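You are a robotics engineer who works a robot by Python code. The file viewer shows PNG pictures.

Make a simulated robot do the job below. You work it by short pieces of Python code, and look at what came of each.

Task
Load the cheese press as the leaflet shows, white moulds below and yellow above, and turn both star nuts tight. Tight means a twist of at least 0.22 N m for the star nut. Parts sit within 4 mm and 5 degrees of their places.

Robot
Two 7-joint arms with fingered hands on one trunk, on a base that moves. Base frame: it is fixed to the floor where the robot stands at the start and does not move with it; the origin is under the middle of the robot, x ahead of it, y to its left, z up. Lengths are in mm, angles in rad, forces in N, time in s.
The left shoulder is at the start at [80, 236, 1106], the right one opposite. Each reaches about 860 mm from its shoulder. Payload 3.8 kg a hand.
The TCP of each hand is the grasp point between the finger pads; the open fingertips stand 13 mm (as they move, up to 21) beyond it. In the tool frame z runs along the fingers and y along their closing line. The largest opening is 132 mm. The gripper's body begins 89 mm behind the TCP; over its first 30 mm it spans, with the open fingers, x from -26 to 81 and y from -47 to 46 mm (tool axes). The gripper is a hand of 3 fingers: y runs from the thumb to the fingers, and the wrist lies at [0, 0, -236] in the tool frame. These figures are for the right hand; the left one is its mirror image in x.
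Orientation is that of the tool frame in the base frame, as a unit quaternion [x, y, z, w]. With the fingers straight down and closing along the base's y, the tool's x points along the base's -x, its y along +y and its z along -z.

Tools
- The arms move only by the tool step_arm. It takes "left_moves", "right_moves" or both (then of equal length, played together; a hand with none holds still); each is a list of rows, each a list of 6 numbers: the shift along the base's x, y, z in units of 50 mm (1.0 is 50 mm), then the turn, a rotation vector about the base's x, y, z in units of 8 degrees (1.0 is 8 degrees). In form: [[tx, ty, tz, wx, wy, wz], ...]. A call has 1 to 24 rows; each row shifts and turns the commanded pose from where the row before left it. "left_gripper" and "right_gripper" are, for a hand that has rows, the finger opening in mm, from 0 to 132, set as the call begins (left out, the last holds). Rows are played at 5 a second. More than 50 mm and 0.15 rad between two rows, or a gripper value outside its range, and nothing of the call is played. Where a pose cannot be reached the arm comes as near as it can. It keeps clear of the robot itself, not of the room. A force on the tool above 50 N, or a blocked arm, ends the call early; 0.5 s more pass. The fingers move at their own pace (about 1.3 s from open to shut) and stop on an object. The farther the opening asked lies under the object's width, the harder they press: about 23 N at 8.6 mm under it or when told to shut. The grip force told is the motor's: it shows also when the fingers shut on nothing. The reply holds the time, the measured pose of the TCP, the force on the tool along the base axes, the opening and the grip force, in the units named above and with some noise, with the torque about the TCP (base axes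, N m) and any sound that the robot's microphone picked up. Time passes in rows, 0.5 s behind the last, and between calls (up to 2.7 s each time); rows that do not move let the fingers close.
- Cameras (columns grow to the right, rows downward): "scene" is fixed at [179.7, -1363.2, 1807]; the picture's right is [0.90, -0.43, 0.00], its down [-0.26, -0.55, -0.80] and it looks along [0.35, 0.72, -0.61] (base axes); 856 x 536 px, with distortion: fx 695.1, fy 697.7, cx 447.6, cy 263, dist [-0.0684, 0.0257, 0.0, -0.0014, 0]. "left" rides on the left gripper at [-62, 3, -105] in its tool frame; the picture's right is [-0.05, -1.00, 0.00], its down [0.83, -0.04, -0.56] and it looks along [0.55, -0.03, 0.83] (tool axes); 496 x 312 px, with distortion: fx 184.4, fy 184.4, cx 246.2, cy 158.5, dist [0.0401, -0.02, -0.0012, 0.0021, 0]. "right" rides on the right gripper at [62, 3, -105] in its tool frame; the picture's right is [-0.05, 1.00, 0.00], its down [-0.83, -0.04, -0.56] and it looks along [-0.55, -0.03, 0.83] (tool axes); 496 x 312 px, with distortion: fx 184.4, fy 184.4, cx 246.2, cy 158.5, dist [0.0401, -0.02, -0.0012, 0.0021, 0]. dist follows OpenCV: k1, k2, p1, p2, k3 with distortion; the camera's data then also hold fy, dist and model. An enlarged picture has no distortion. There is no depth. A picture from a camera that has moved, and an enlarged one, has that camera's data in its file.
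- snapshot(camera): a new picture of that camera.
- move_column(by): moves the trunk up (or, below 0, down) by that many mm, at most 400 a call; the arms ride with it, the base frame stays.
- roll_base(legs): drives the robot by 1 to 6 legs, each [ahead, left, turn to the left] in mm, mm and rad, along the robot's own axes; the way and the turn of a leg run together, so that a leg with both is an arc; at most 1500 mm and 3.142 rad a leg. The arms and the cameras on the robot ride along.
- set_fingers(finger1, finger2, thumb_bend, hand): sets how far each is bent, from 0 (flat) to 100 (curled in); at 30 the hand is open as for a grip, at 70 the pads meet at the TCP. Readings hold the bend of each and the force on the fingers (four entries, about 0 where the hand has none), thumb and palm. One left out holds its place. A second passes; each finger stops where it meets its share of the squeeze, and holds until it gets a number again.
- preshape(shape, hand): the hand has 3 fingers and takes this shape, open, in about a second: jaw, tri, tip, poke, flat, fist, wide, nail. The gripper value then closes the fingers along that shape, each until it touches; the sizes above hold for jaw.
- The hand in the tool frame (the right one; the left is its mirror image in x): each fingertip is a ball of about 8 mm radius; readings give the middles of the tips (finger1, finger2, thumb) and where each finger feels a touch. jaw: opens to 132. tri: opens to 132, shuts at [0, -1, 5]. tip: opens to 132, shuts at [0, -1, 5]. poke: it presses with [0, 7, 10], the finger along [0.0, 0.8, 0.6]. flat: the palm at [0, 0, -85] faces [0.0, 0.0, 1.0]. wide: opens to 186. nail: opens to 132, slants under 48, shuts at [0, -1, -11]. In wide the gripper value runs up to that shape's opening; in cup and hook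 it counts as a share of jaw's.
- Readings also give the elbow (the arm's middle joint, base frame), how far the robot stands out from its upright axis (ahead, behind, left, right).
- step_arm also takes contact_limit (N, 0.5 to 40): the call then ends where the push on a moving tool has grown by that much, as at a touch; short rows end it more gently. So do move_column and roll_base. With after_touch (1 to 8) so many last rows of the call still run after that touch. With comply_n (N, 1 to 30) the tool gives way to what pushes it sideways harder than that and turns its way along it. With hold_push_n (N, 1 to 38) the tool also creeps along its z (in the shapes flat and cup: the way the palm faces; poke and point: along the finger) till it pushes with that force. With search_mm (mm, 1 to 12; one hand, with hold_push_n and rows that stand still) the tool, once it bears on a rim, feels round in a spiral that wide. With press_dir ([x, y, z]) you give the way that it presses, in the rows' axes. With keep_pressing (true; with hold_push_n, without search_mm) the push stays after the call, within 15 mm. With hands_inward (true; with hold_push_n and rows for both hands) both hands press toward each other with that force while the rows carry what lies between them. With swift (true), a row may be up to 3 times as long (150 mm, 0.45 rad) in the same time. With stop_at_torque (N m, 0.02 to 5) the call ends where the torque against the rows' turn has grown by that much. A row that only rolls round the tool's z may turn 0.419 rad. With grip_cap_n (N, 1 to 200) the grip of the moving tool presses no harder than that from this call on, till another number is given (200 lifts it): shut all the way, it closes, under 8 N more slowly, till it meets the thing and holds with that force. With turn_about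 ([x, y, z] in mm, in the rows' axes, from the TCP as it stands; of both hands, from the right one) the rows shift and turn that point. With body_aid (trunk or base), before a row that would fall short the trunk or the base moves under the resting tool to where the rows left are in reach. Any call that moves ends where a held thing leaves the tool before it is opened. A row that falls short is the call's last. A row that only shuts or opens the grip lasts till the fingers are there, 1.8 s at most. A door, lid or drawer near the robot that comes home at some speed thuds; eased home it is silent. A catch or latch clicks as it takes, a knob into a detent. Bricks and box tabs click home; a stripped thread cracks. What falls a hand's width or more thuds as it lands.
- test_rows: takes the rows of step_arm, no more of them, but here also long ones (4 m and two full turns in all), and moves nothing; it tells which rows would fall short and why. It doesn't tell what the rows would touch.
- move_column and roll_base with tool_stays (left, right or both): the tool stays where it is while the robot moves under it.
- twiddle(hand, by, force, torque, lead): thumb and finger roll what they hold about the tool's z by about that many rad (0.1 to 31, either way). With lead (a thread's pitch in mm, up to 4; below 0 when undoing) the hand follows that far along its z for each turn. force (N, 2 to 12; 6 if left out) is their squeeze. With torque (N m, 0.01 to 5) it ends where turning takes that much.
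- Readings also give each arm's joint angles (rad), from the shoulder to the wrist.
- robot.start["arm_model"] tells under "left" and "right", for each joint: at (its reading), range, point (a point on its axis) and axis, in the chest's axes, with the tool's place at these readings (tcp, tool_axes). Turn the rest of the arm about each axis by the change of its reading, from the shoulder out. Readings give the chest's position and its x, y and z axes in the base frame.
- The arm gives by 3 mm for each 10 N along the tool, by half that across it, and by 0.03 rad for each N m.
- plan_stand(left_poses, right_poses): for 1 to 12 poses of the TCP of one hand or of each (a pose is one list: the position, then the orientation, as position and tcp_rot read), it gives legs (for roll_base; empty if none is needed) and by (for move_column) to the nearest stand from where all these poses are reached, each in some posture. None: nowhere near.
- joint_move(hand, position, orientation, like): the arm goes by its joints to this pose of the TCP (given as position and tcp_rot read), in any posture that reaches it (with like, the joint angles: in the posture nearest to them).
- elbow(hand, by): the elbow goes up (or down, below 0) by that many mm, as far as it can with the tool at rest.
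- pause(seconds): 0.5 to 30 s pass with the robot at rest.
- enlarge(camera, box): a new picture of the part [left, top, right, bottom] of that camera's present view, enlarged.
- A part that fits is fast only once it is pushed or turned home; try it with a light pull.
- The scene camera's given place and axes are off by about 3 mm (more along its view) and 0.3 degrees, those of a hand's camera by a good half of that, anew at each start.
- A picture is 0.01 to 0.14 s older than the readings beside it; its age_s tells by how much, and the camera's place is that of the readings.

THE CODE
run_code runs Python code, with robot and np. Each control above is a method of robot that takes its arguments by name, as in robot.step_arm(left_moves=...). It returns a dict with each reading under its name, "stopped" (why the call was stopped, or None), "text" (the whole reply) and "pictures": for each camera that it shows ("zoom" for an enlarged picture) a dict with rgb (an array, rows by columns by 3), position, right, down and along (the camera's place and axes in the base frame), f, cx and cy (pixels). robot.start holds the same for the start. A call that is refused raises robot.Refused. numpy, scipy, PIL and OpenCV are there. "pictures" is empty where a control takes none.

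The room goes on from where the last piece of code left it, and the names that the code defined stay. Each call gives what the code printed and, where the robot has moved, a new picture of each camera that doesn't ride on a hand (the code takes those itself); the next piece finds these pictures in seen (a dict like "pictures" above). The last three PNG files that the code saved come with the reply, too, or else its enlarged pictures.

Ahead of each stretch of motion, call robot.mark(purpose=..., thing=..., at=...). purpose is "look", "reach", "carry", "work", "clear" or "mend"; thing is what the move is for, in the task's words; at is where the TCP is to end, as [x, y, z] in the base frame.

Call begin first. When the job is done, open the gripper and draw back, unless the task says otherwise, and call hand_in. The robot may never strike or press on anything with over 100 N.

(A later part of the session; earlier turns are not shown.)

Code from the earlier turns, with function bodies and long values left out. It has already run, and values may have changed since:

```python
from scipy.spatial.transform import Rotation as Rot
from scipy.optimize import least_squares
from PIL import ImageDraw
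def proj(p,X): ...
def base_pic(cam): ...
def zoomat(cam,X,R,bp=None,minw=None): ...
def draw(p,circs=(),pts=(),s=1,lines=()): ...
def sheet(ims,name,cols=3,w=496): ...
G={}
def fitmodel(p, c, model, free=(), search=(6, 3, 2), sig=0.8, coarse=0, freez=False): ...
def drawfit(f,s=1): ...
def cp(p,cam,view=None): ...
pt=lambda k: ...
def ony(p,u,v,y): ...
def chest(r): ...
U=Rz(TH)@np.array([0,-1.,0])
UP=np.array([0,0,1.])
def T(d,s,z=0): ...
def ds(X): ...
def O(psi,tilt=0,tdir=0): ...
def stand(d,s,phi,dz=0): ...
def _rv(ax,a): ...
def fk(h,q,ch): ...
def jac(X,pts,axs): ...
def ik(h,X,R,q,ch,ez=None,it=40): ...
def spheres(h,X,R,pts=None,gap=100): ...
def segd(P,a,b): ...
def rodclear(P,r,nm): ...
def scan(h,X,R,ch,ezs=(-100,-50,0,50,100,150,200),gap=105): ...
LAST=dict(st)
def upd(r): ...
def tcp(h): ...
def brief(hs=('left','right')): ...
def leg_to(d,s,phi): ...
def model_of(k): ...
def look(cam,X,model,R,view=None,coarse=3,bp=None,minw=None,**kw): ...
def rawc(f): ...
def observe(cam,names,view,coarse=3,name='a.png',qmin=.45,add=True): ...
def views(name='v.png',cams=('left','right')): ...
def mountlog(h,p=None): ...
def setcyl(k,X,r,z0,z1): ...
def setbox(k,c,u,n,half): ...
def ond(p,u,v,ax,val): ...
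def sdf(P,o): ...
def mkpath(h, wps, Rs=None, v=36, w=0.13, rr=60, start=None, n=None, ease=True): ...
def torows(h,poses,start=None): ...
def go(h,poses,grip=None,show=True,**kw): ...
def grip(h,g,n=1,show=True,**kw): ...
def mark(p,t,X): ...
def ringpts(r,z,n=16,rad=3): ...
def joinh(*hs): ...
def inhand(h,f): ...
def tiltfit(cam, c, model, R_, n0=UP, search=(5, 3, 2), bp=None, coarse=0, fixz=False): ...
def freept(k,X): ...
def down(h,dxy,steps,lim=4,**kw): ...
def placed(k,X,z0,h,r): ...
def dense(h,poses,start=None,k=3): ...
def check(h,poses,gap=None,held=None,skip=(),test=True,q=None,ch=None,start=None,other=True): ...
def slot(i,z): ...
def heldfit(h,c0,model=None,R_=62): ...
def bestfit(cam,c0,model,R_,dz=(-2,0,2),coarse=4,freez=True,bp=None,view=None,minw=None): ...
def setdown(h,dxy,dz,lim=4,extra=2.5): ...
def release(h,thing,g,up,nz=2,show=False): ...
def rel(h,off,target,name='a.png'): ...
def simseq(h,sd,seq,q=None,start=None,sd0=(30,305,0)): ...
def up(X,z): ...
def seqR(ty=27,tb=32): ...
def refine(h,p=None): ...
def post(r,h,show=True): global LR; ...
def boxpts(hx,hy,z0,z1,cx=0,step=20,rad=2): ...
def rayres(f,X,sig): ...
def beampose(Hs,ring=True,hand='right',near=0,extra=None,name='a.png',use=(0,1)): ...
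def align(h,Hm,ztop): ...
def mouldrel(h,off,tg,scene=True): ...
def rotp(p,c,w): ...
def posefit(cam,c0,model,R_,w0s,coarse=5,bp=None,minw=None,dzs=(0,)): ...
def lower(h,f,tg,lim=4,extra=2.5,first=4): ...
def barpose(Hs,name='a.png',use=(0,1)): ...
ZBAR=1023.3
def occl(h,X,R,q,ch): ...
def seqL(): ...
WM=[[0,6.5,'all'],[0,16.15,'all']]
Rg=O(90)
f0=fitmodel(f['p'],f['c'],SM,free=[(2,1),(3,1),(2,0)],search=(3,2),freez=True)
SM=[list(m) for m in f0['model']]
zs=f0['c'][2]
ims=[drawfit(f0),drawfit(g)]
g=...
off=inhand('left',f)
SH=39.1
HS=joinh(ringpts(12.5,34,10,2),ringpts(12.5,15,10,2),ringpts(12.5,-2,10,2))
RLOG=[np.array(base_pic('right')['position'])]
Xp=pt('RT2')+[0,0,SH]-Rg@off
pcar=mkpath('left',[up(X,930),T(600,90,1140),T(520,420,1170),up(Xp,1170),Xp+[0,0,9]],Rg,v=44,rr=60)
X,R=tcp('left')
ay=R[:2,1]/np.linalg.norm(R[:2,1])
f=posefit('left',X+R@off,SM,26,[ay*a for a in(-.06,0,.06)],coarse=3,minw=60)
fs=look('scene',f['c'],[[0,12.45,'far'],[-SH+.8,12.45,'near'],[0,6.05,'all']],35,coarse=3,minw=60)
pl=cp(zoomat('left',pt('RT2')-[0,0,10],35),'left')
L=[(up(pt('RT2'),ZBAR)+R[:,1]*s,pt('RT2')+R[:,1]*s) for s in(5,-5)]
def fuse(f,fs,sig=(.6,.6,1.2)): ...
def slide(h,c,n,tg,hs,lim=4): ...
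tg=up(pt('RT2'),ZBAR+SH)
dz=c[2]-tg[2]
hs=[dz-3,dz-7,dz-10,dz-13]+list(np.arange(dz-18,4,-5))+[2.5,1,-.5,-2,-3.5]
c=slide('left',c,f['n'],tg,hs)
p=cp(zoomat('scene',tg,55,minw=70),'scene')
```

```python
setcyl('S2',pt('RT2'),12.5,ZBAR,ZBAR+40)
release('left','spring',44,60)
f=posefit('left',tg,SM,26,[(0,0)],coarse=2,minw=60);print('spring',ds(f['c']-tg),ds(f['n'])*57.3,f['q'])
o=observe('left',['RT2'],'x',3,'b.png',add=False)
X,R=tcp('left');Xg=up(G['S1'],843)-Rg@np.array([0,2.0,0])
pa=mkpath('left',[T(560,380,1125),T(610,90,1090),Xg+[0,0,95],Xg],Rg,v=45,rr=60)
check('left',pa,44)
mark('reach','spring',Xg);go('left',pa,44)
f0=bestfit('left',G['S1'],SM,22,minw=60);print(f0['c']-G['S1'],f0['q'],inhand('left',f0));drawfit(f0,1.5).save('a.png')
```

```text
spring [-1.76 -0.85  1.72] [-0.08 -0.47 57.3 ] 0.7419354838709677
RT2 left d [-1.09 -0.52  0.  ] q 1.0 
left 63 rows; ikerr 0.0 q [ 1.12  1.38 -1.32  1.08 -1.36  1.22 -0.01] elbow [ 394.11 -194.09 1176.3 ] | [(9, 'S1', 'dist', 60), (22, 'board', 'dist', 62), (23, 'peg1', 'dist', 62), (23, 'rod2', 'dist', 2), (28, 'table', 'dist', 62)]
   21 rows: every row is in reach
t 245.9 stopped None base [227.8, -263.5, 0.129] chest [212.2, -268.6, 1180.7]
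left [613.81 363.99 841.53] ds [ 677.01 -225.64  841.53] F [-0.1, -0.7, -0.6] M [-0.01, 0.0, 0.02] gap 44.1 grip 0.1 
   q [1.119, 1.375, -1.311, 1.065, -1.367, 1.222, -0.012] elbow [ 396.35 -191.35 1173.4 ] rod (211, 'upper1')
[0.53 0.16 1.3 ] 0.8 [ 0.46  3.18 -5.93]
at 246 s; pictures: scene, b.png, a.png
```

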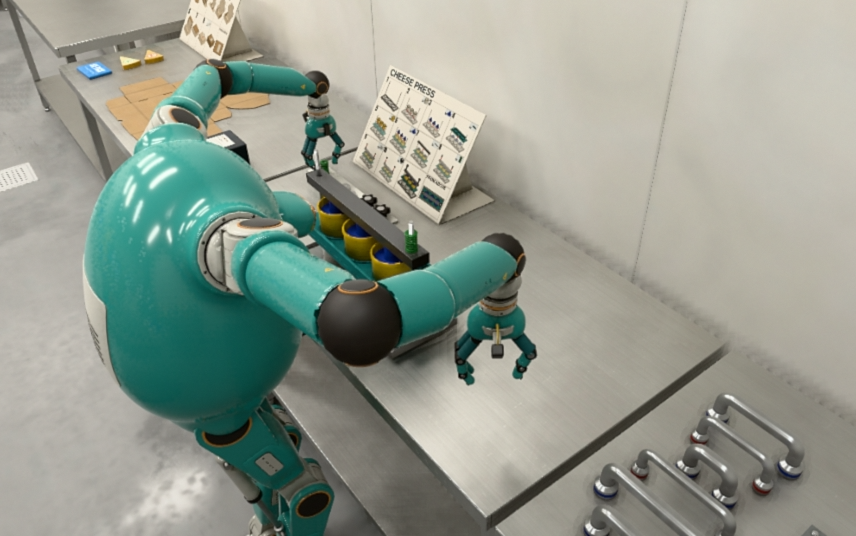

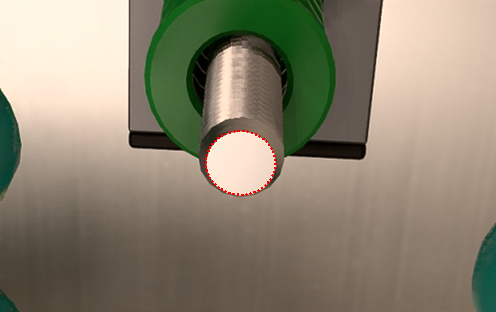

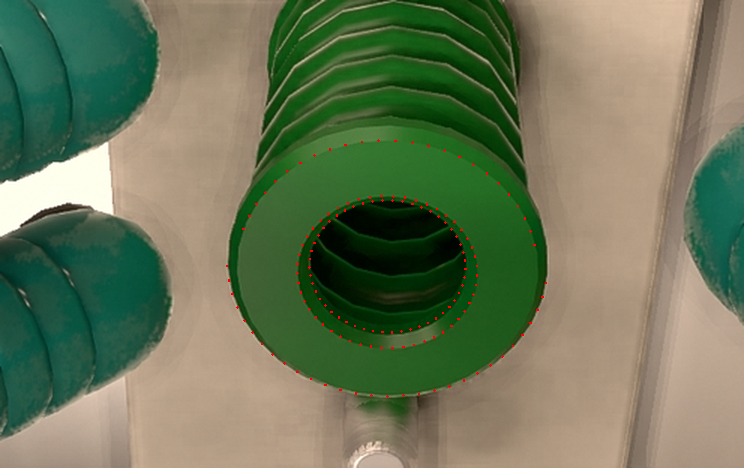

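```python
grip('left',0,show=False)
X,R=tcp('left');ay=R[:2,1]/np.linalg.norm(R[:2,1]);ax=np.array([-ay[1],ay[0]])
W0=[ay*a+ax*b for a,b in((0,0),(.05,0),(-.05,0),(0,.05),(0,-.05))]
f=posefit('left',f0['c'],SM,26,W0,coarse=3,minw=60);off=inhand('left',f);print(off,ds(f['n'])*57.3,f['q'],LAST['left_grasp_force'])
Xp=pt('RT1')+[0,0,SH]-Rg@off
pcar=mkpath('left',[up(X,930),T(560,20,1165),up(Xp,1170),Xp+[0,0,9]],Rg,v=44,rr=55)
q=check('left',pcar,20,HS,skip=('S1','board','table'))
mark('carry','spring',up(Xp,ZBAR+SH+off[2]));go('left',pcar)
def springrel(i):
    X,R=tcp('left');rt=pt('RT%d'%i)
    f=posefit('left',X+R@off,SM,26,W0,coarse=3,minw=60);print('hand',ds(f['c']-rt),ds(f['n'])*57.3,f['q'])
    fs=look('scene',f['c'],[[0,12.45,'far'],[-SH+.8,12.45,'near'],[0,6.05,'all']],45,coarse=3,minw=60);print('scene',ds(fs['c']-rt),fs['q'])
    pl=cp(zoomat('left',rt-[0,0,10],35),'left');L=[(up(rt,ZBAR)+R[:,1]*s,rt+R[:,1]*s) for s in(5,-5)]
    sheet([drawfit(f,1.5),drawfit(fs),draw(pl,[(up(rt,ZBAR),5)],lines=L,s=1.5)],'a.png',2,744);return f,fs
f,fs=springrel(1);c=fuse(f,fs);print(ds(c-pt('RT1')))
```

```text
[ 0.73  4.03 -5.22] [-0.89  0.27 57.29] 0.832258064516129 7.5
left 45 rows; ikerr 0.0 q [ 1.79  1.43 -1.04  2.22 -1.06  1.73  1.35] elbow [ 403.95 -162.17 1304.78] | [(0, 'peg1', 'held', 0), (7, 'rod1', 'held', 44)]
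   15 rows: every row is in reach
EXTRA {'left_touch': [[-8.5, 13.7, 5.2], [9.1, 12.5, 4.8], [0.9, -8.5, 4.5]]}
t 251.5 stopped None base [227.7, -263.4, 0.129] chest [208.4, -269.0, 1182.9]
left [ 506.87  -10.75 1130.68] ds [ 493.08  117.92 1130.68] F [0.2, -0.2, -0.2] M [-0.03, -0.03, -0.02] gap 17.9 grip 8.0 
   q [1.747, 1.407, -1.031, 2.21, -1.072, 1.735, 1.353] elbow [ 404.34 -159.74 1305.5 ] rod (29, 'dist1')
hand [-0.53  2.03 48.6 ] [-1.29  1.11 57.27] 0.8709677419354839
scene [-0.89  2.6  48.6 ] 0.580952380952381
[-0.6   2.04 48.31]
at 251 s; pictures: scene, a.png
```

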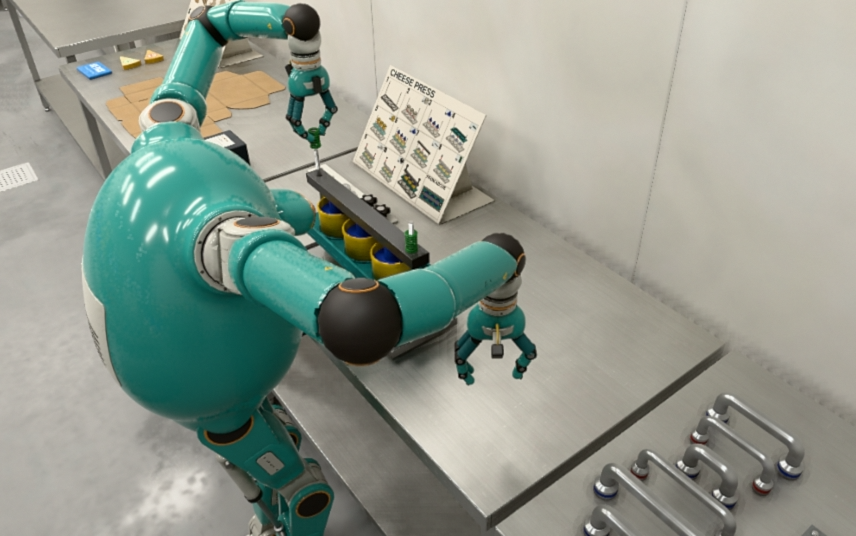

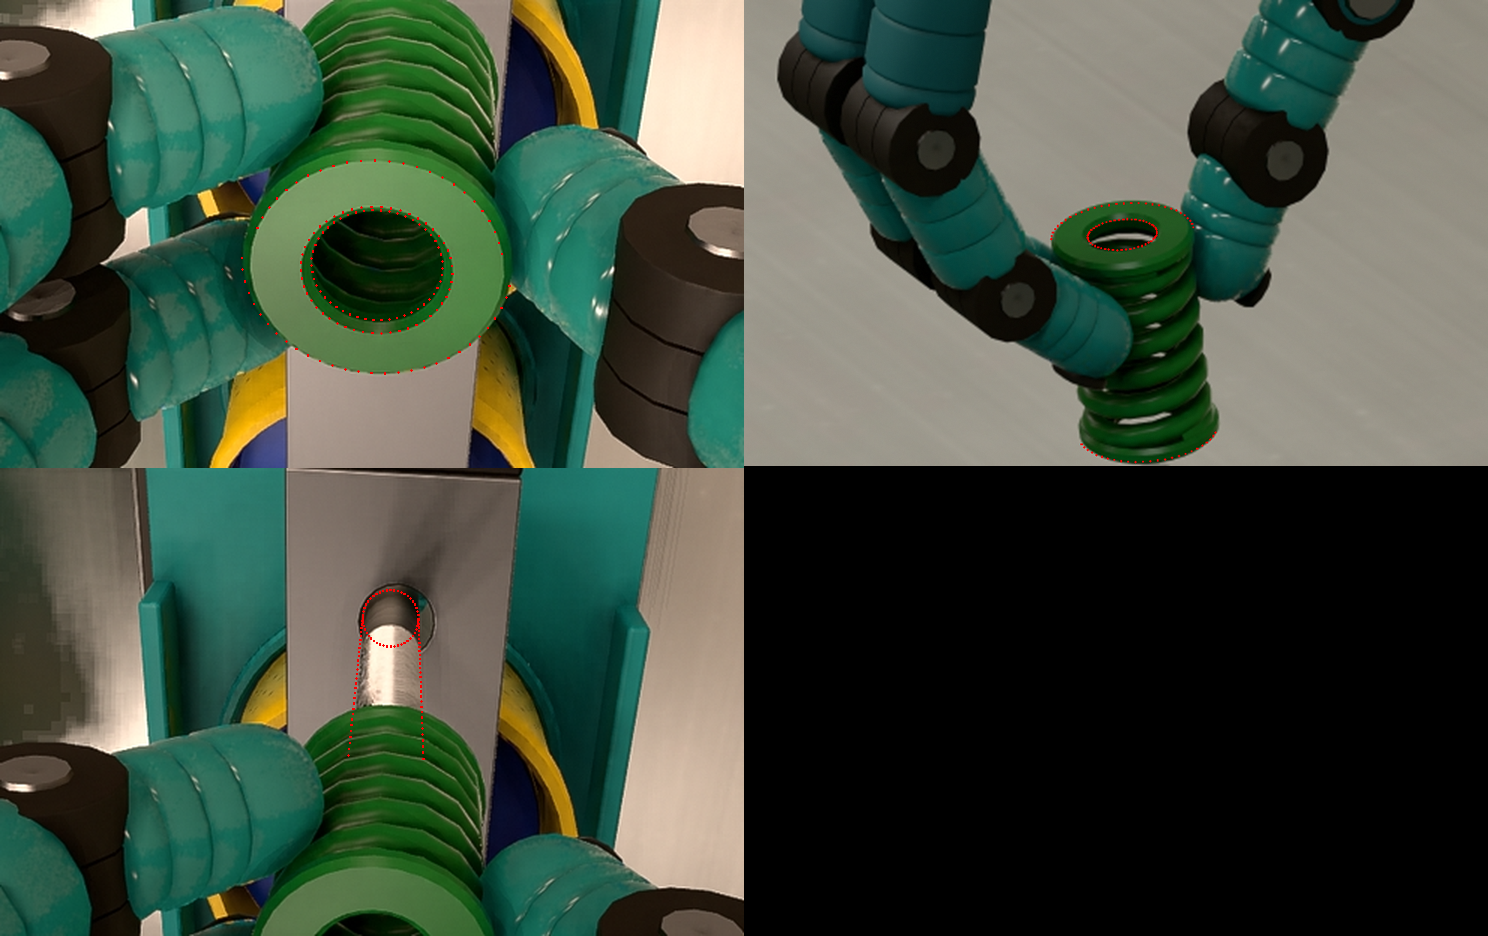

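```python
tg=up(pt('RT1'),ZBAR+SH);dz=c[2]-tg[2]
hs=[dz-3,dz-7,dz-10,dz-13]+list(np.arange(dz-18,4,-5))+[2.5,1,-.5,-2,-3.5]
c=slide('left',c,f['n'],tg,hs);print(ds(c-tg))
p=cp(zoomat('scene',tg,55,minw=70),'scene');draw(p,[(tg,12.45),(up(tg,ZBAR),12.45)]).save('a.png')
if abs(c[2]-tg[2])<3:
    setcyl('S1',pt('RT1'),12.5,ZBAR,ZBAR+40)
    release('left','spring',44,60)
    f=posefit('left',tg,SM,26,[(0,0)],coarse=2,minw=60);print('spring',ds(f['c']-tg),ds(f['n'])*57.3,f['q'])
    o=observe('left',['RT1'],'x',3,'b.png',add=False)
```

```text
EXTRA {'left_touch': [[-7.6, 12.7, 3.5], [9.7, 12.8, 5.0], [1.2, -8.8, 3.9]], 'stopped in row 14 (left hand)': "the force on the tool changed by as much as was asked; the commanded pose now lies on the row's line, as far along as the tool got"}
t 254.7 stopped stopped in row 14 (left hand): the force on the tool changed by as much as was asked; the commanded pose now lies on the row's line, as far along as the tool got base [227.8, -263.5, 0.129] chest [212.8, -266.8, 1179.7]
left [ 507.09   -6.88 1073.65] ds [ 494.11  114.19 1073.65] F [-0.1, 0.1, -0.1] M [0.01, 0.0, 0.0] gap 18.7 grip 9.0 
   q [1.693, 1.456, -1.114, 2.299, -1.157, 1.6, 1.337] elbow [ 401.15 -171.48 1284.8 ] rod (3, 'dist1')
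[ 0.51 -1.81 16.56]
at 255 s; pictures: scene, a.png
```

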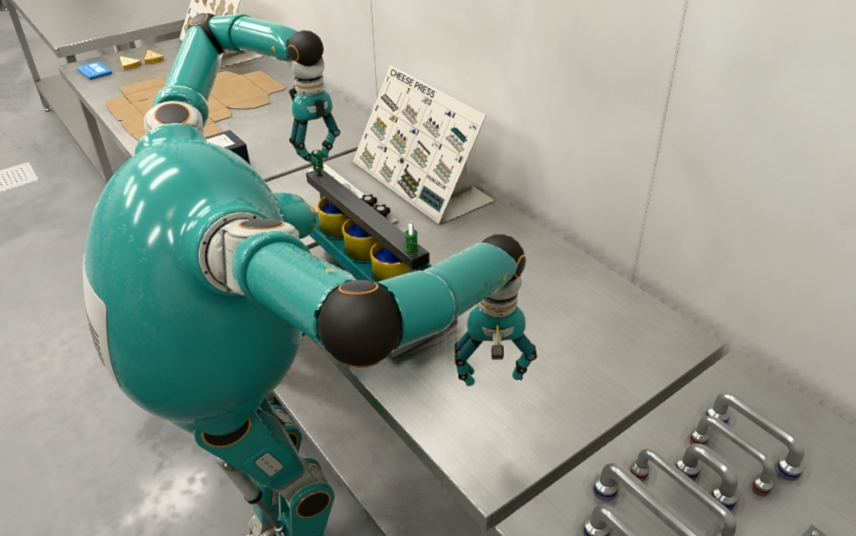

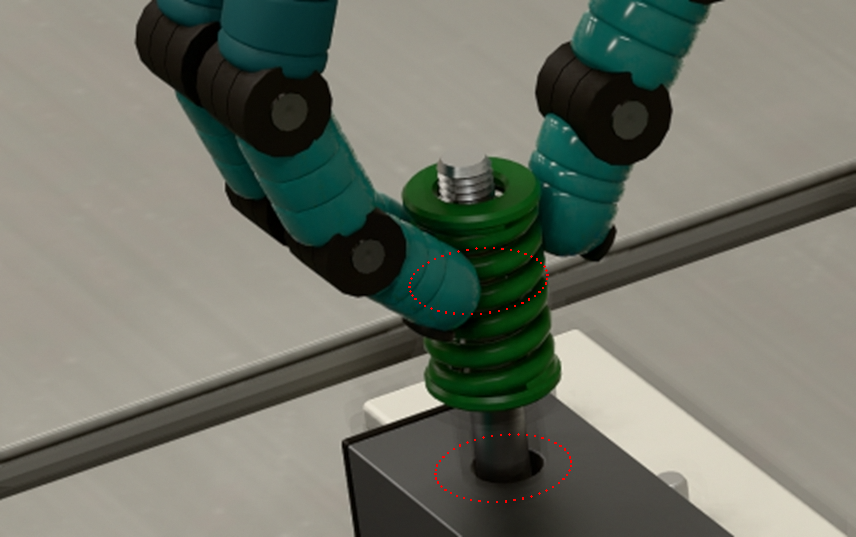

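```python
c=slide('left',c,UP,tg,[13,9,5.5,3,1.2,-.4,-2,-3.5],lim=5);print(ds(c-tg))
p=cp(zoomat('scene',tg,55,minw=70),'scene');draw(p,[(tg,12.45),(up(tg,ZBAR),12.45)]).save('a.png')
if abs(c[2]-tg[2])<3:
    setcyl('S1',pt('RT1'),12.5,ZBAR,ZBAR+40)
    release('left','spring',44,60)
    f=posefit('left',tg,SM,26,[(0,0)],coarse=2,minw=60);print('spring',ds(f['c']-tg),ds(f['n'])*57.3,f['q'])
    o=observe('left',['RT1'],'x',3,'b.png',add=False)
```

```text
EXTRA {'left_touch': [[-7.2, 13.0, 4.3], [8.8, 13.4, 5.3], [1.1, -8.6, 4.4]]}
t 256.8 stopped None base [227.7, -263.5, 0.129] chest [212.5, -266.8, 1179.8]
left [ 506.81   -9.22 1056.32] ds [ 493.34  116.41 1056.32] F [-0.2, -0.6, 2.5] M [0.0, 0.03, -0.01] gap 18.8 grip 9.0 
   q [1.656, 1.445, -1.131, 2.321, -1.204, 1.567, 1.351] elbow [ 406.98 -170.52 1281.  ] rod (5, 'dist1')
[-0.25  0.43 -0.76]
spring [-0.39  0.48 -0.27] [ 0.03 -0.43 57.3 ] 0.6516129032258065
RT1 left d [-0.81  0.74  0.  ] q 0.94
at 259 s; pictures: scene, a.png, b.png
```

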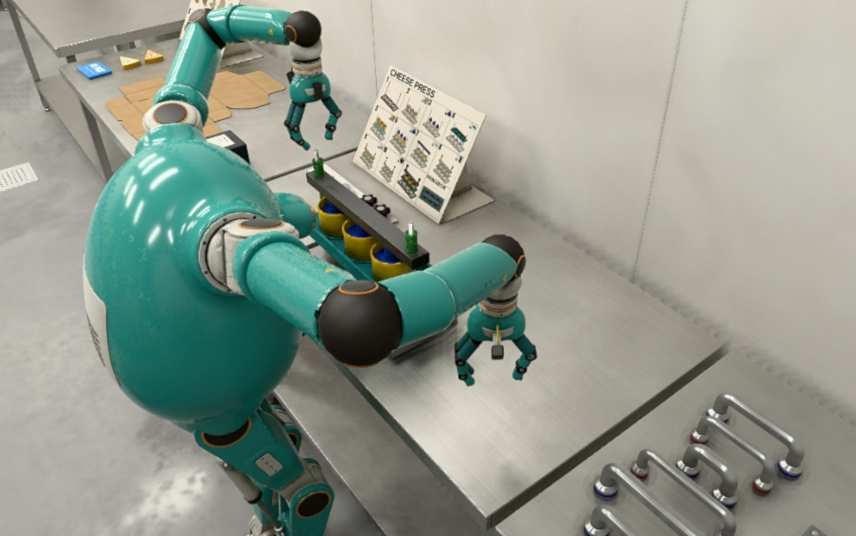

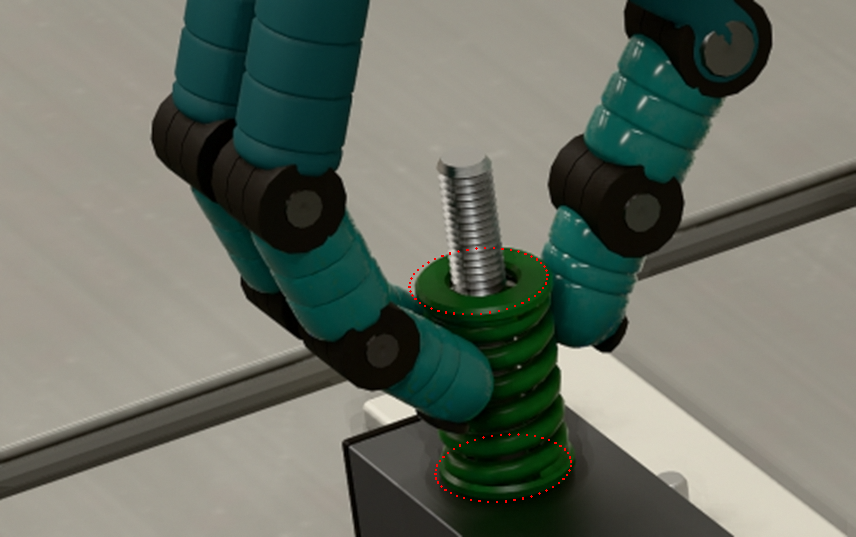

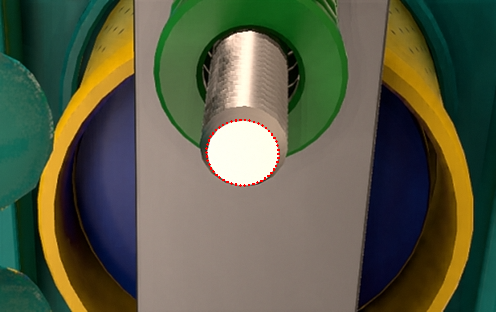

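```python
GA={'A1':T(674.2,-119.8,815.7),'A2':T(667.4,-78,815.7)}
mark('reach','washer',up(GA['A2'],812))
r=upd(robot.preshape(shape='nail',hand='left'));post(r,'left');print(LAST['left_fingertips'],LAST['left_bend'])
X,R=tcp('left');Xg=up(GA['A2'],850)
pa=mkpath('left',[T(560,20,1100),up(Xg,920),Xg],Rg,v=42,rr=60)
check('left',pa,132)
go('left',pa,44);print(LAST['left_fingertips'],LAST['left_bend'])
f=bestfit('left',GA['A2'],WM,26,minw=50);print(ds(f['c']),f['q'],inhand('left',f))
X,R=tcp('left');p=cp(zoomat('left',X+[0,0,-10],55),'left')
sheet([drawfit(f,1.5),draw(p,pts=[X+R@np.array(t) for t in LAST['left_fingertips']],s=1.5)],'a.png',2,744)
p=cp(zoomat('scene',X+[0,0,10],70),'scene');draw(p,pts=[X+R@np.array(t) for t in LAST['left_fingertips']]+[X]).save('b.png')
```

```text
t 259.9 stopped None base [227.8, -263.5, 0.129] chest [212.6, -266.8, 1179.7]
left [ 506.19   -8.92 1113.59] ds [ 492.8   115.99 1113.59] F [0.0, -0.3, -0.6] M [-0.03, -0.01, 0.01] gap 131.8 grip 0.1 
   q [1.761, 1.445, -1.058, 2.238, -1.066, 1.688, 1.337] elbow [ 401.32 -166.12 1296.9 ] rod (62, 'dist1')
[[-12.2, 71.5, 5.9], [11.8, 71.4, 5.9], [-0.7, -73.8, 5.0]] [31.0, 31.0, 31.0]
left 36 rows; ikerr 0.0 q [ 1.21  1.37 -1.32  1.52 -1.53  1.23  0.5 ] elbow [ 406.93 -187.05 1184.68] | [(35, 'table', 'dist', 35), (41, 'leaflet', 'dist', 35), (41, 'rod1', 'dist', 4)]
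   12 rows: every row is in reach
t 262.8 stopped None base [227.8, -263.5, 0.129] chest [210.8, -268.7, 1180.3]
left [636.05 218.53 850.09] ds [667.91 -78.77 850.09] F [-0.7, 0.5, 0.2] M [0.0, -0.02, 0.02] gap 43.4 grip 0.0 
   q [1.199, 1.351, -1.319, 1.497, -1.522, 1.241, 0.487] elbow [ 407.08 -183.7  1180.9 ] rod (201, 'fore1')
[[-12.0, 29.6, -11.6], [11.8, 29.8, -11.0], [0.2, -31.3, -12.6]] [60.0, 61.0, 42.0]
[666.61 -77.88 815.16] 0.97 [ 0.93  0.96 34.94]
at 263 s; pictures: scene, a.png, b.png
```

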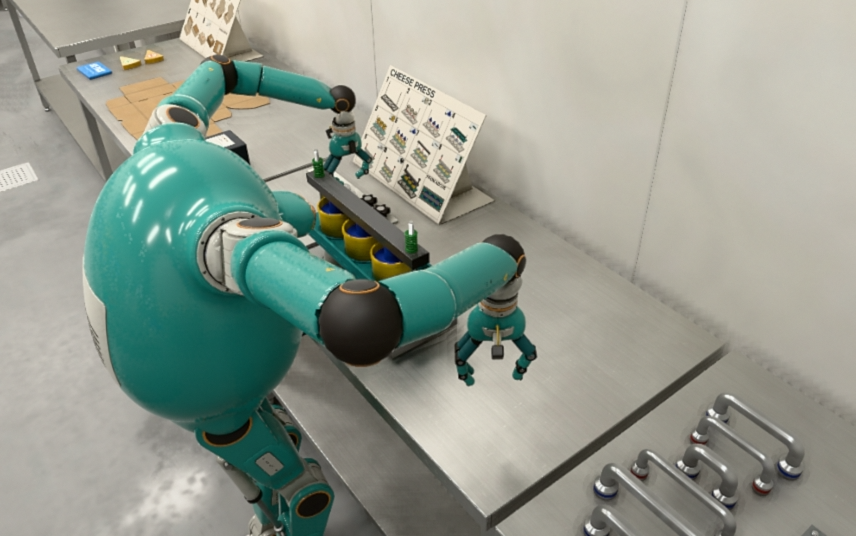

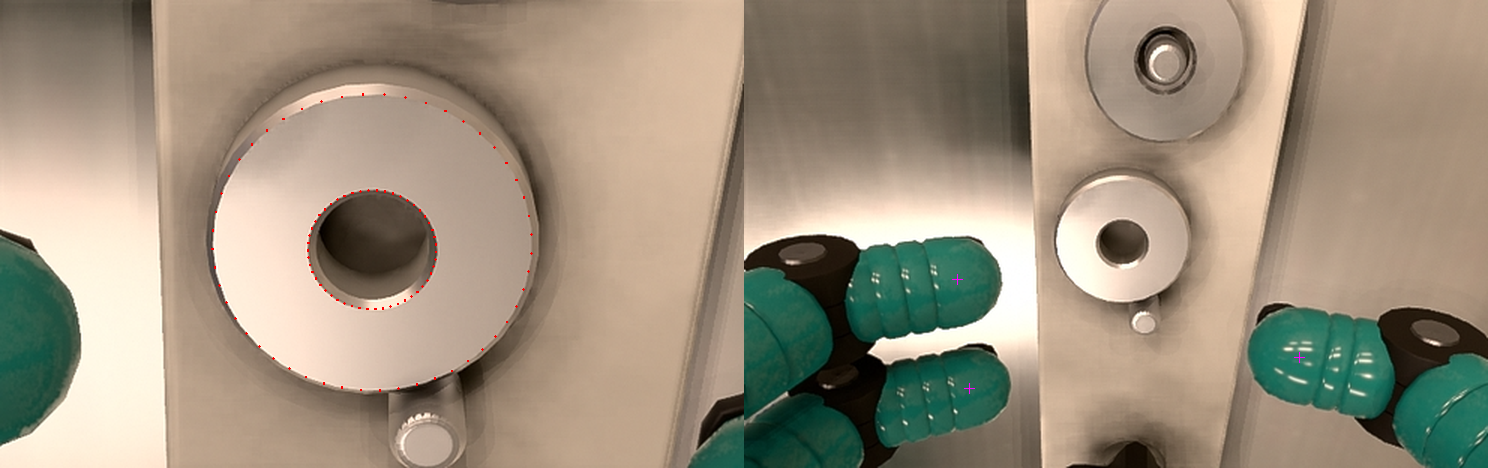

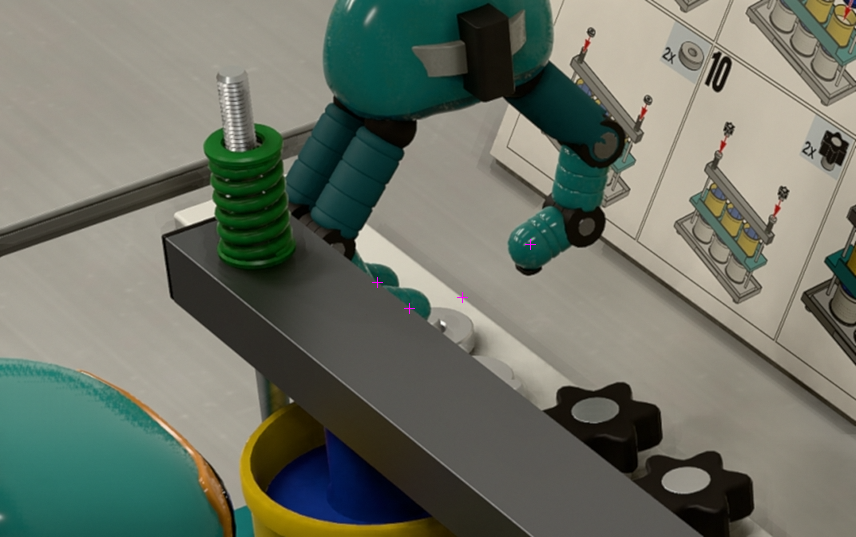

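```python
from PIL import Image
bp=base_pic('left')
Image.fromarray(bp['rgb']).resize((992,624),Image.LANCZOS).save('/tmp/l.png')
z=zoomat('left',T(666.6,-77.9,815),60,cp(bp,'left'))
Image.fromarray(z['rgb']).resize((992,624),Image.LANCZOS).save('/tmp/lz.png')
z=zoomat('scene',T(666.6,-40,825),120)
Image.fromarray(z['rgb']).save('/tmp/sz.png')
brief()
print(LAST['left_fingertips'])
```

```text
t 262.8 stopped None base [227.8, -263.5, 0.129] chest [210.8, -268.7, 1180.3]
left [636.05 218.53 850.09] ds [667.91 -78.77 850.09] F [-0.7, 0.5, 0.2] M [0.0, -0.02, 0.02] gap 43.4 grip 0.0 
   q [1.199, 1.351, -1.319, 1.497, -1.522, 1.241, 0.487] elbow [ 407.08 -183.7  1180.9 ] rod (201, 'fore1')
right [ 593.41 -666.56  968.53] ds [438.67 777.18 968.53] F [0.6, -0.1, -0.4] M [-0.01, 0.0, 0.01] gap 62.0 grip 0.1 
   q [1.478, 1.957, -1.529, 2.128, 1.763, -1.265, -2.126] elbow [ 161.93  856.67 1289.1 ] rod (251, 'box2')
[[-12.0, 29.6, -11.6], [11.8, 29.8, -11.0], [0.2, -31.3, -12.6]]
at 263 s; pictures: l.png, lz.png, sz.png
```

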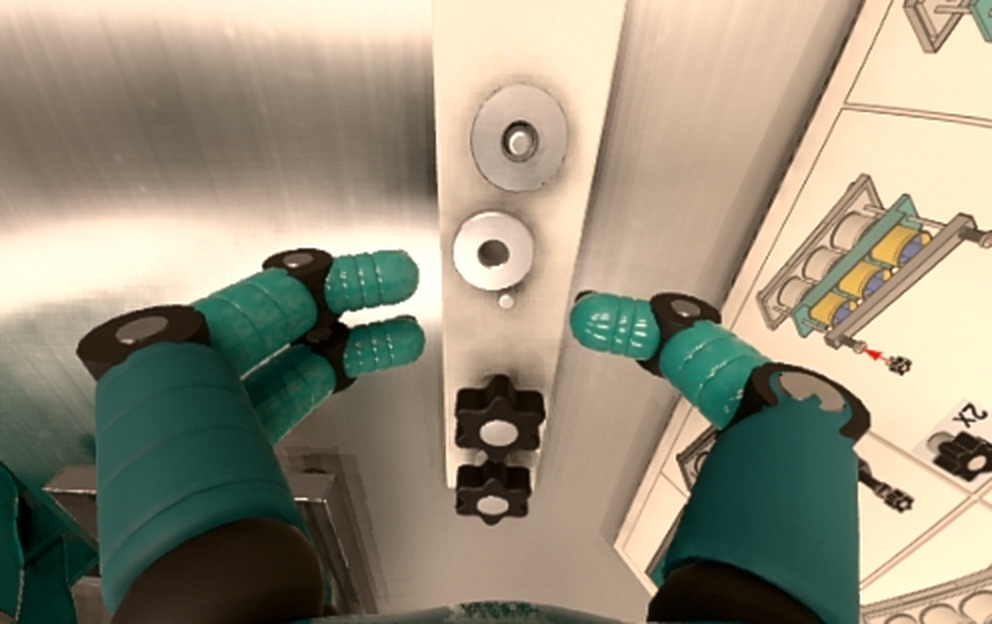

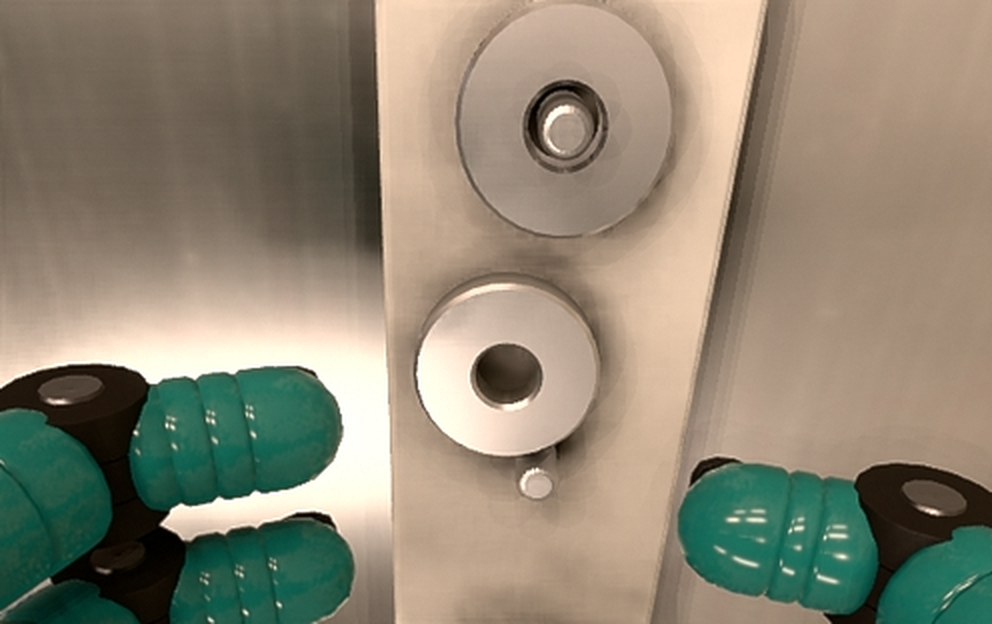

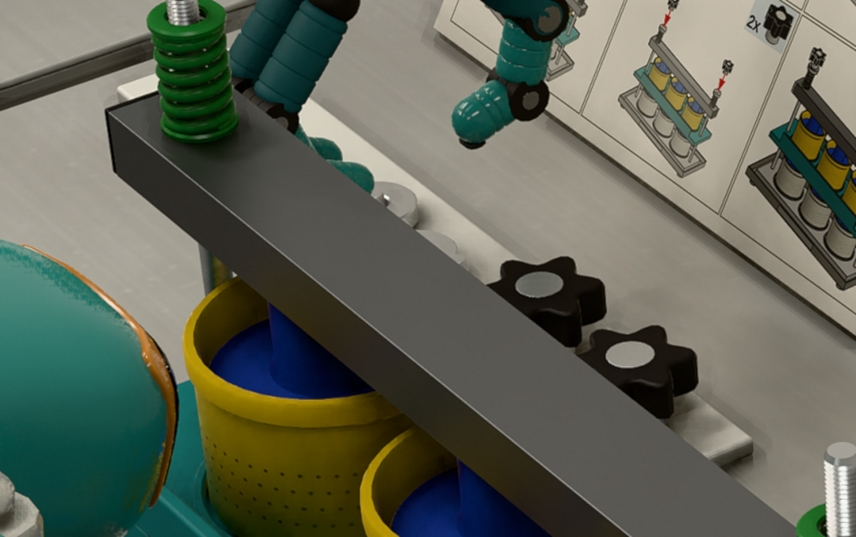

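```python
X,R=tcp('left')
tips=np.array(LAST['left_fingertips'])
Xt=X+R@tips[2]
zs=zoomat('scene',Xt,20,minw=50);ps=cp(zs,'scene')
zl=zoomat('left',Xt,20,cp(bp,'left'),minw=70);pl=cp(zl,'left')
def ballpts(p,c,r=8):
    v=c-p['position'];v/=np.linalg.norm(v);a=np.cross(v,UP);a/=np.linalg.norm(a);b=np.cross(v,a)
    return [c+r*(np.cos(t)*a+np.sin(t)*b) for t in np.linspace(0,2*np.pi,24)]
ims=[]
for p,s in((ps,1),(pl,1.7)):
    im=draw(p,s=s);d=ImageDraw.Draw(im)
    for u,v in (proj(p,np.array(ballpts(p,Xt)))+.5)*s-.5: d.ellipse([u-1,v-1,u+1,v+1],fill=(255,0,0))
    for k in [(0,0,0),(0,0,8),(0,0,12),(0,4,12),(0,8,12),(0,8,8)]:
        u,v=(proj(p,Xt+R@np.array(k,float))[0]+.5)*s-.5;d.ellipse([u-2,v-2,u+2,v+2],fill=(255,255,0));d.text((u+3,v),str(k[1:]),fill=(255,255,0))
    ims.append(im)
ims[0].save('/tmp/a.png');ims[1].save('/tmp/b.png')
```

```text
at 263 s; pictures: a.png, b.png
```

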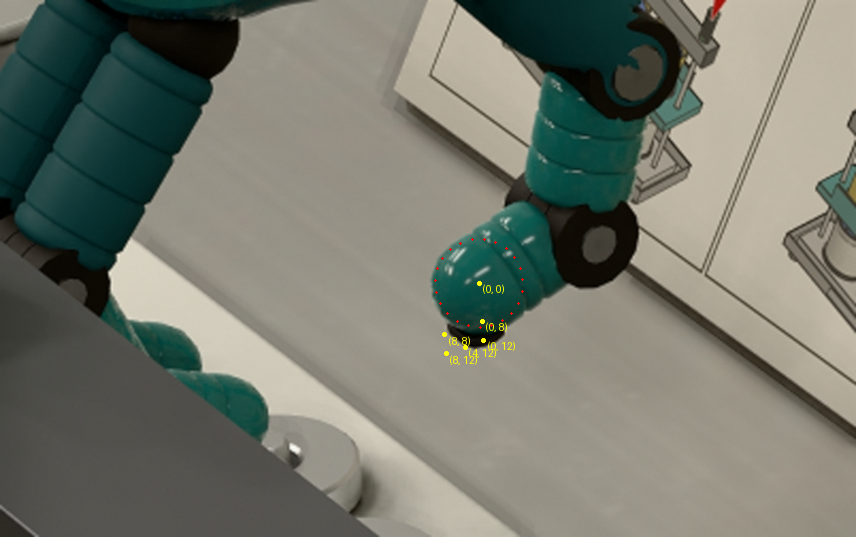

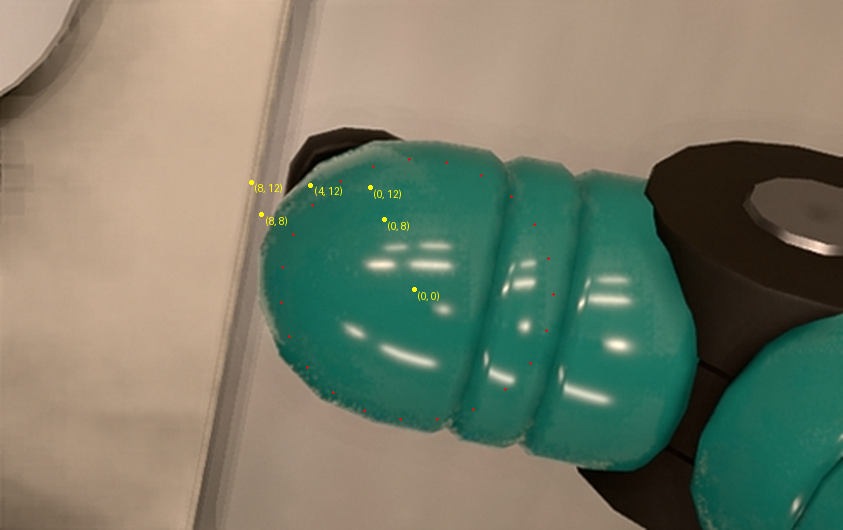

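```python
X,R=tcp('left')
cA=T(666.6,-77.9,815.2)
Xg=cA-Rg@np.array([0,.65,0]);Xg[2]=806.5
mark('reach','washer',Xg)
hs=[842,834,827,821,816,812.5,810,808.5,807.2,806,804.8,803.8]
go('left',[(up(Xg,z),Rg) for z in hs],38,contact_limit=2.5)
print(LAST['left_fingertips'],LAST['left_finger forces'],LR.get('left_touch'))
bp=base_pic('left')
z=zoomat('left',cA,45,cp(bp,'left'))
Image.fromarray(z['rgb']).resize((992,624),Image.LANCZOS).save('/tmp/lz.png')
```

```text
t 265.9 stopped None base [227.8, -263.5, 0.129] chest [210.7, -268.8, 1180.3]
left [635.6  217.23 805.3 ] ds [667.2 -77.6 805.3] F [0.2, 0.2, 0.2] M [0.0, 0.02, -0.01] gap 38.2 grip 0.1 
   q [1.133, 1.293, -1.335, 1.45, -1.56, 1.155, 0.482] elbow [ 409.89 -180.64 1162.  ] rod (197, 'fore1')
[[-12.4, 27.4, -11.0], [12.3, 26.8, -11.7], [-0.2, -28.4, -12.7]] [0.1, 0.0, 0.0, 0.1, 0.0, 0.0] None
at 266 s; pictures: scene, lz.png
```

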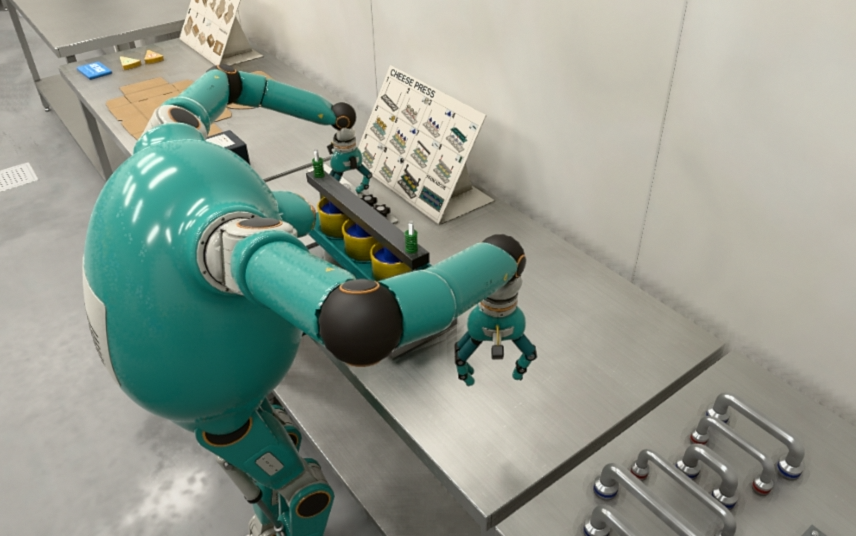

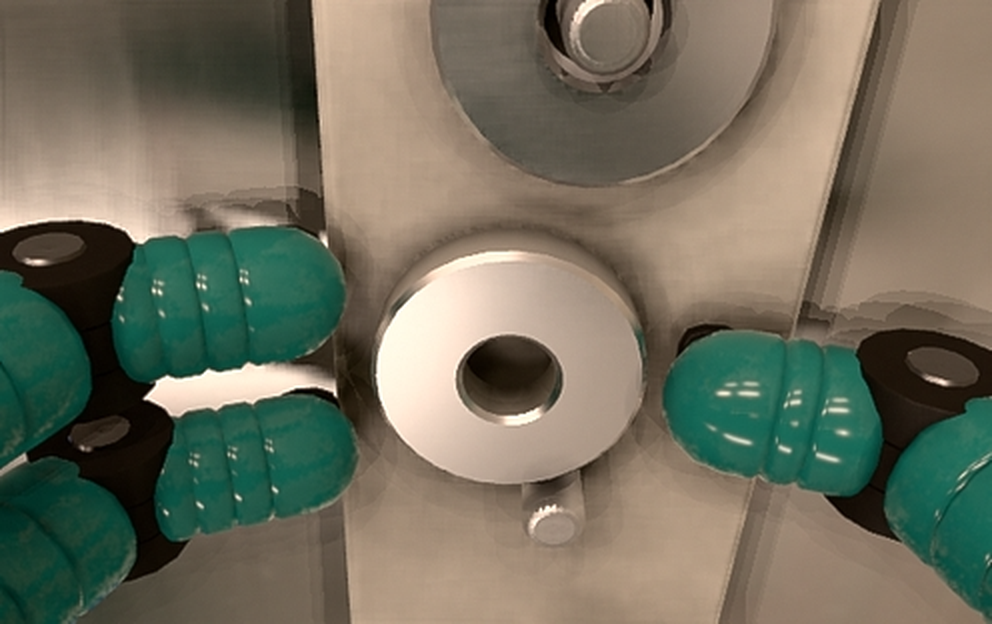

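```python
f=bestfit('left',cA,WM,30,bp=bp,minw=90)
print(ds(f['c']),f['q'],inhand('left',f))
X,R=tcp('left');tips=np.array(LAST['left_fingertips'])
zl=zoomat('left',X+R@np.array([0,24,-4]),22,cp(bp,'left'),minw=70);pl=cp(zl,'left')
im=draw(pl,s=2,lines=[(T(d,-120,807.5),T(d,-40,807.5)) for d in (643,645)]);d=ImageDraw.Draw(im)
for t in tips[:2]:
    for k in [(0,0,0),(0,-5.5,10.5)]:
        u,v=(proj(pl,X+R@(t+np.array(k,float)))[0]+.5)*2-.5;d.ellipse([u-2,v-2,u+2,v+2],fill=(255,255,0))
im.save('/tmp/b.png');drawfit(f,2).save('/tmp/a.png')
print(LR['text'])
```

```text
[666.99 -78.13 815.5 ] 0.96 [ -0.49   0.22 -10.21]
time: 265.9
left_position: [635.2, 216.9, 805.1]
left_tcp_rot: [0.779, -0.628, 0.003, 0.001]
left_contact_force: [0.2, 0.2, 0.2]
left_moment: [0.0, 0.02, -0.01]
left_finger_gap: 38.2
left_grasp_force: 0.1
left_shape: nail
left_bend: [62.0, 63.0, 47.0]
left_finger forces: [0.1, 0.0, 0.0, 0.1, 0.0, 0.0]
left_fingertips: [[-12.4, 27.4, -11.0], [12.3, 26.8, -11.7], [-0.2, -28.4, -12.7]]
left_joint angles: [1.133, 1.293, -1.335, 1.45, -1.56, 1.155, 0.482]
left_elbow: [362.3, 263.4, 1162.0]
right_position: [592.9, -667.3, 967.6]
right_tcp_rot: [-0.539, 0.842, 0.002, 0.0]
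right_contact_force: [0.3, -0.5, 0.1]
right_moment: [0.01, -0.02, 0.01]
right_finger_gap: 62.0
right_grasp_force: 0.0
right_shape: jaw
right_bend: [51.0, 51.0, 51.0]
right_finger forces: [0.0, 0.0, 0.1, 0.0, 0.1, 0.1]
right_fingertips: [[11.7, 39.5, 4.8], [-12.7, 38.9, 4.4], [0.1, -39.9, 3.9]]
right_joint angles: [1.478, 1.957, -1.529, 2.128, 1.763, -1.265, -2.126]
right_elbow: [339.8, -802.9, 1289.1]
left joints allow a turn about the tool's z of: [3.491, -2.443]
trunk travel left (down, up): [-477.0, 5.0]
robot x, y, heading: [227.8, -263.5, 0.129]
stands out: [546.0, 280.0, 574.0, 620.0]
chest position: [210.7, -268.8, 1180.3]
chest axes: [[0.9819, 0.1288, -0.1388], [-0.13, 0.9915, 0.0], [0.1376, 0.018, 0.9903]]
at 266 s; pictures: b.png, a.png
```

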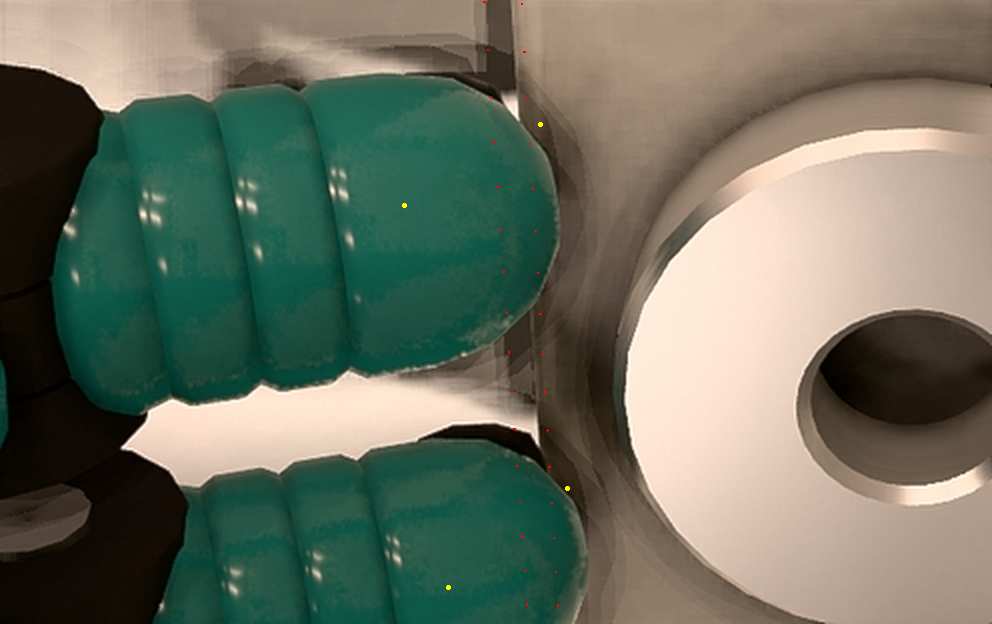

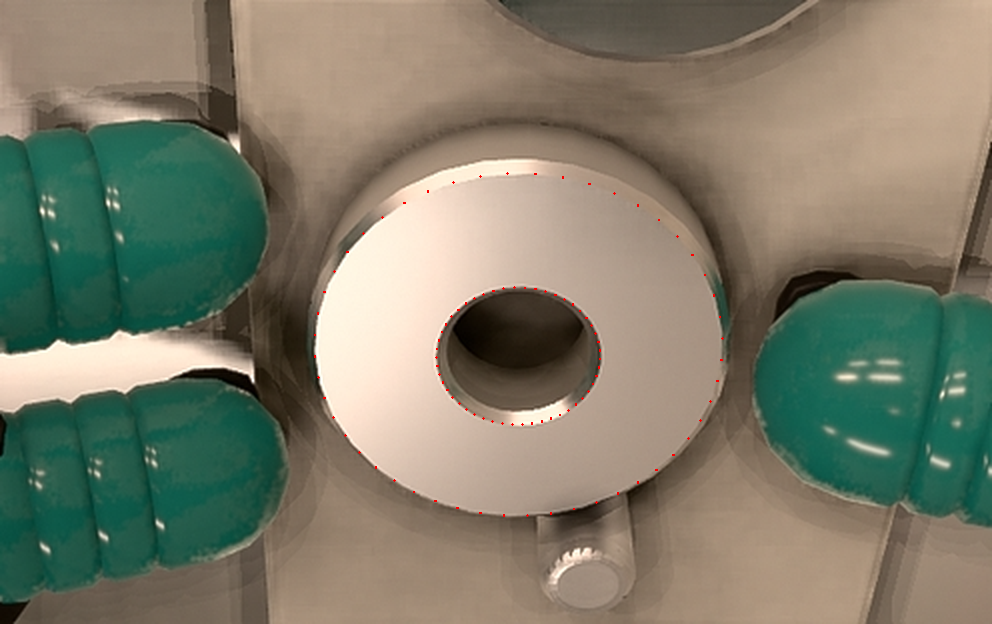

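```python
X,R=tcp('left')
Rw=Rot.from_rotvec(-0.024*U).as_matrix()@R
go('left',[(X+[0,0,.3],Rw)]*5,0,grip_cap_n=7)
print(LAST['left_fingertips'],LAST['left_finger forces'],LR.get('left_touch'))
bp=base_pic('left')
f=posefit('left',cA,WM,30,W0,bp=bp,minw=90)
print(ds(f['c']),f['q'],f['n'],inhand('left',f));drawfit(f,2).save('/tmp/a.png')
```

```text
EXTRA {'left_mean force': [0.17, -0.11, 0.64], 'left_touch': [[-10.1, 14.8, -9.4], [8.3, 13.3, -10.4], [-1.3, -16.2, -10.9]], 'right_mean force': [0.1, 0.08, 0.14]}
t 267.3 stopped None base [227.8, -263.5, 0.129] chest [210.7, -268.8, 1180.3]
left [635.51 216.7  805.76] ds [667.   -77.1  805.76] F [1.0, -0.4, 0.1] M [0.0, -0.01, 0.0] gap 25.3 grip 5.1 
   q [1.14, 1.281, -1.339, 1.429, -1.552, 1.178, 0.473] elbow [ 415.41 -174.02 1156.  ] rod (197, 'fore1')
[[-12.6, 20.0, -10.1], [12.1, 19.5, -11.5], [0.3, -23.3, -11.6]] [1.9, 0.8, 0.0, 0.0, 2.7, 0.0] [[-10.1, 14.8, -9.4], [8.3, 13.3, -10.4], [-1.3, -16.2, -10.9]]
[667.34 -78.   815.98] 0.9 [-0. -0.  1.] [ -0.91  -0.14 -10.23]
at 267 s; pictures: scene, a.png
```

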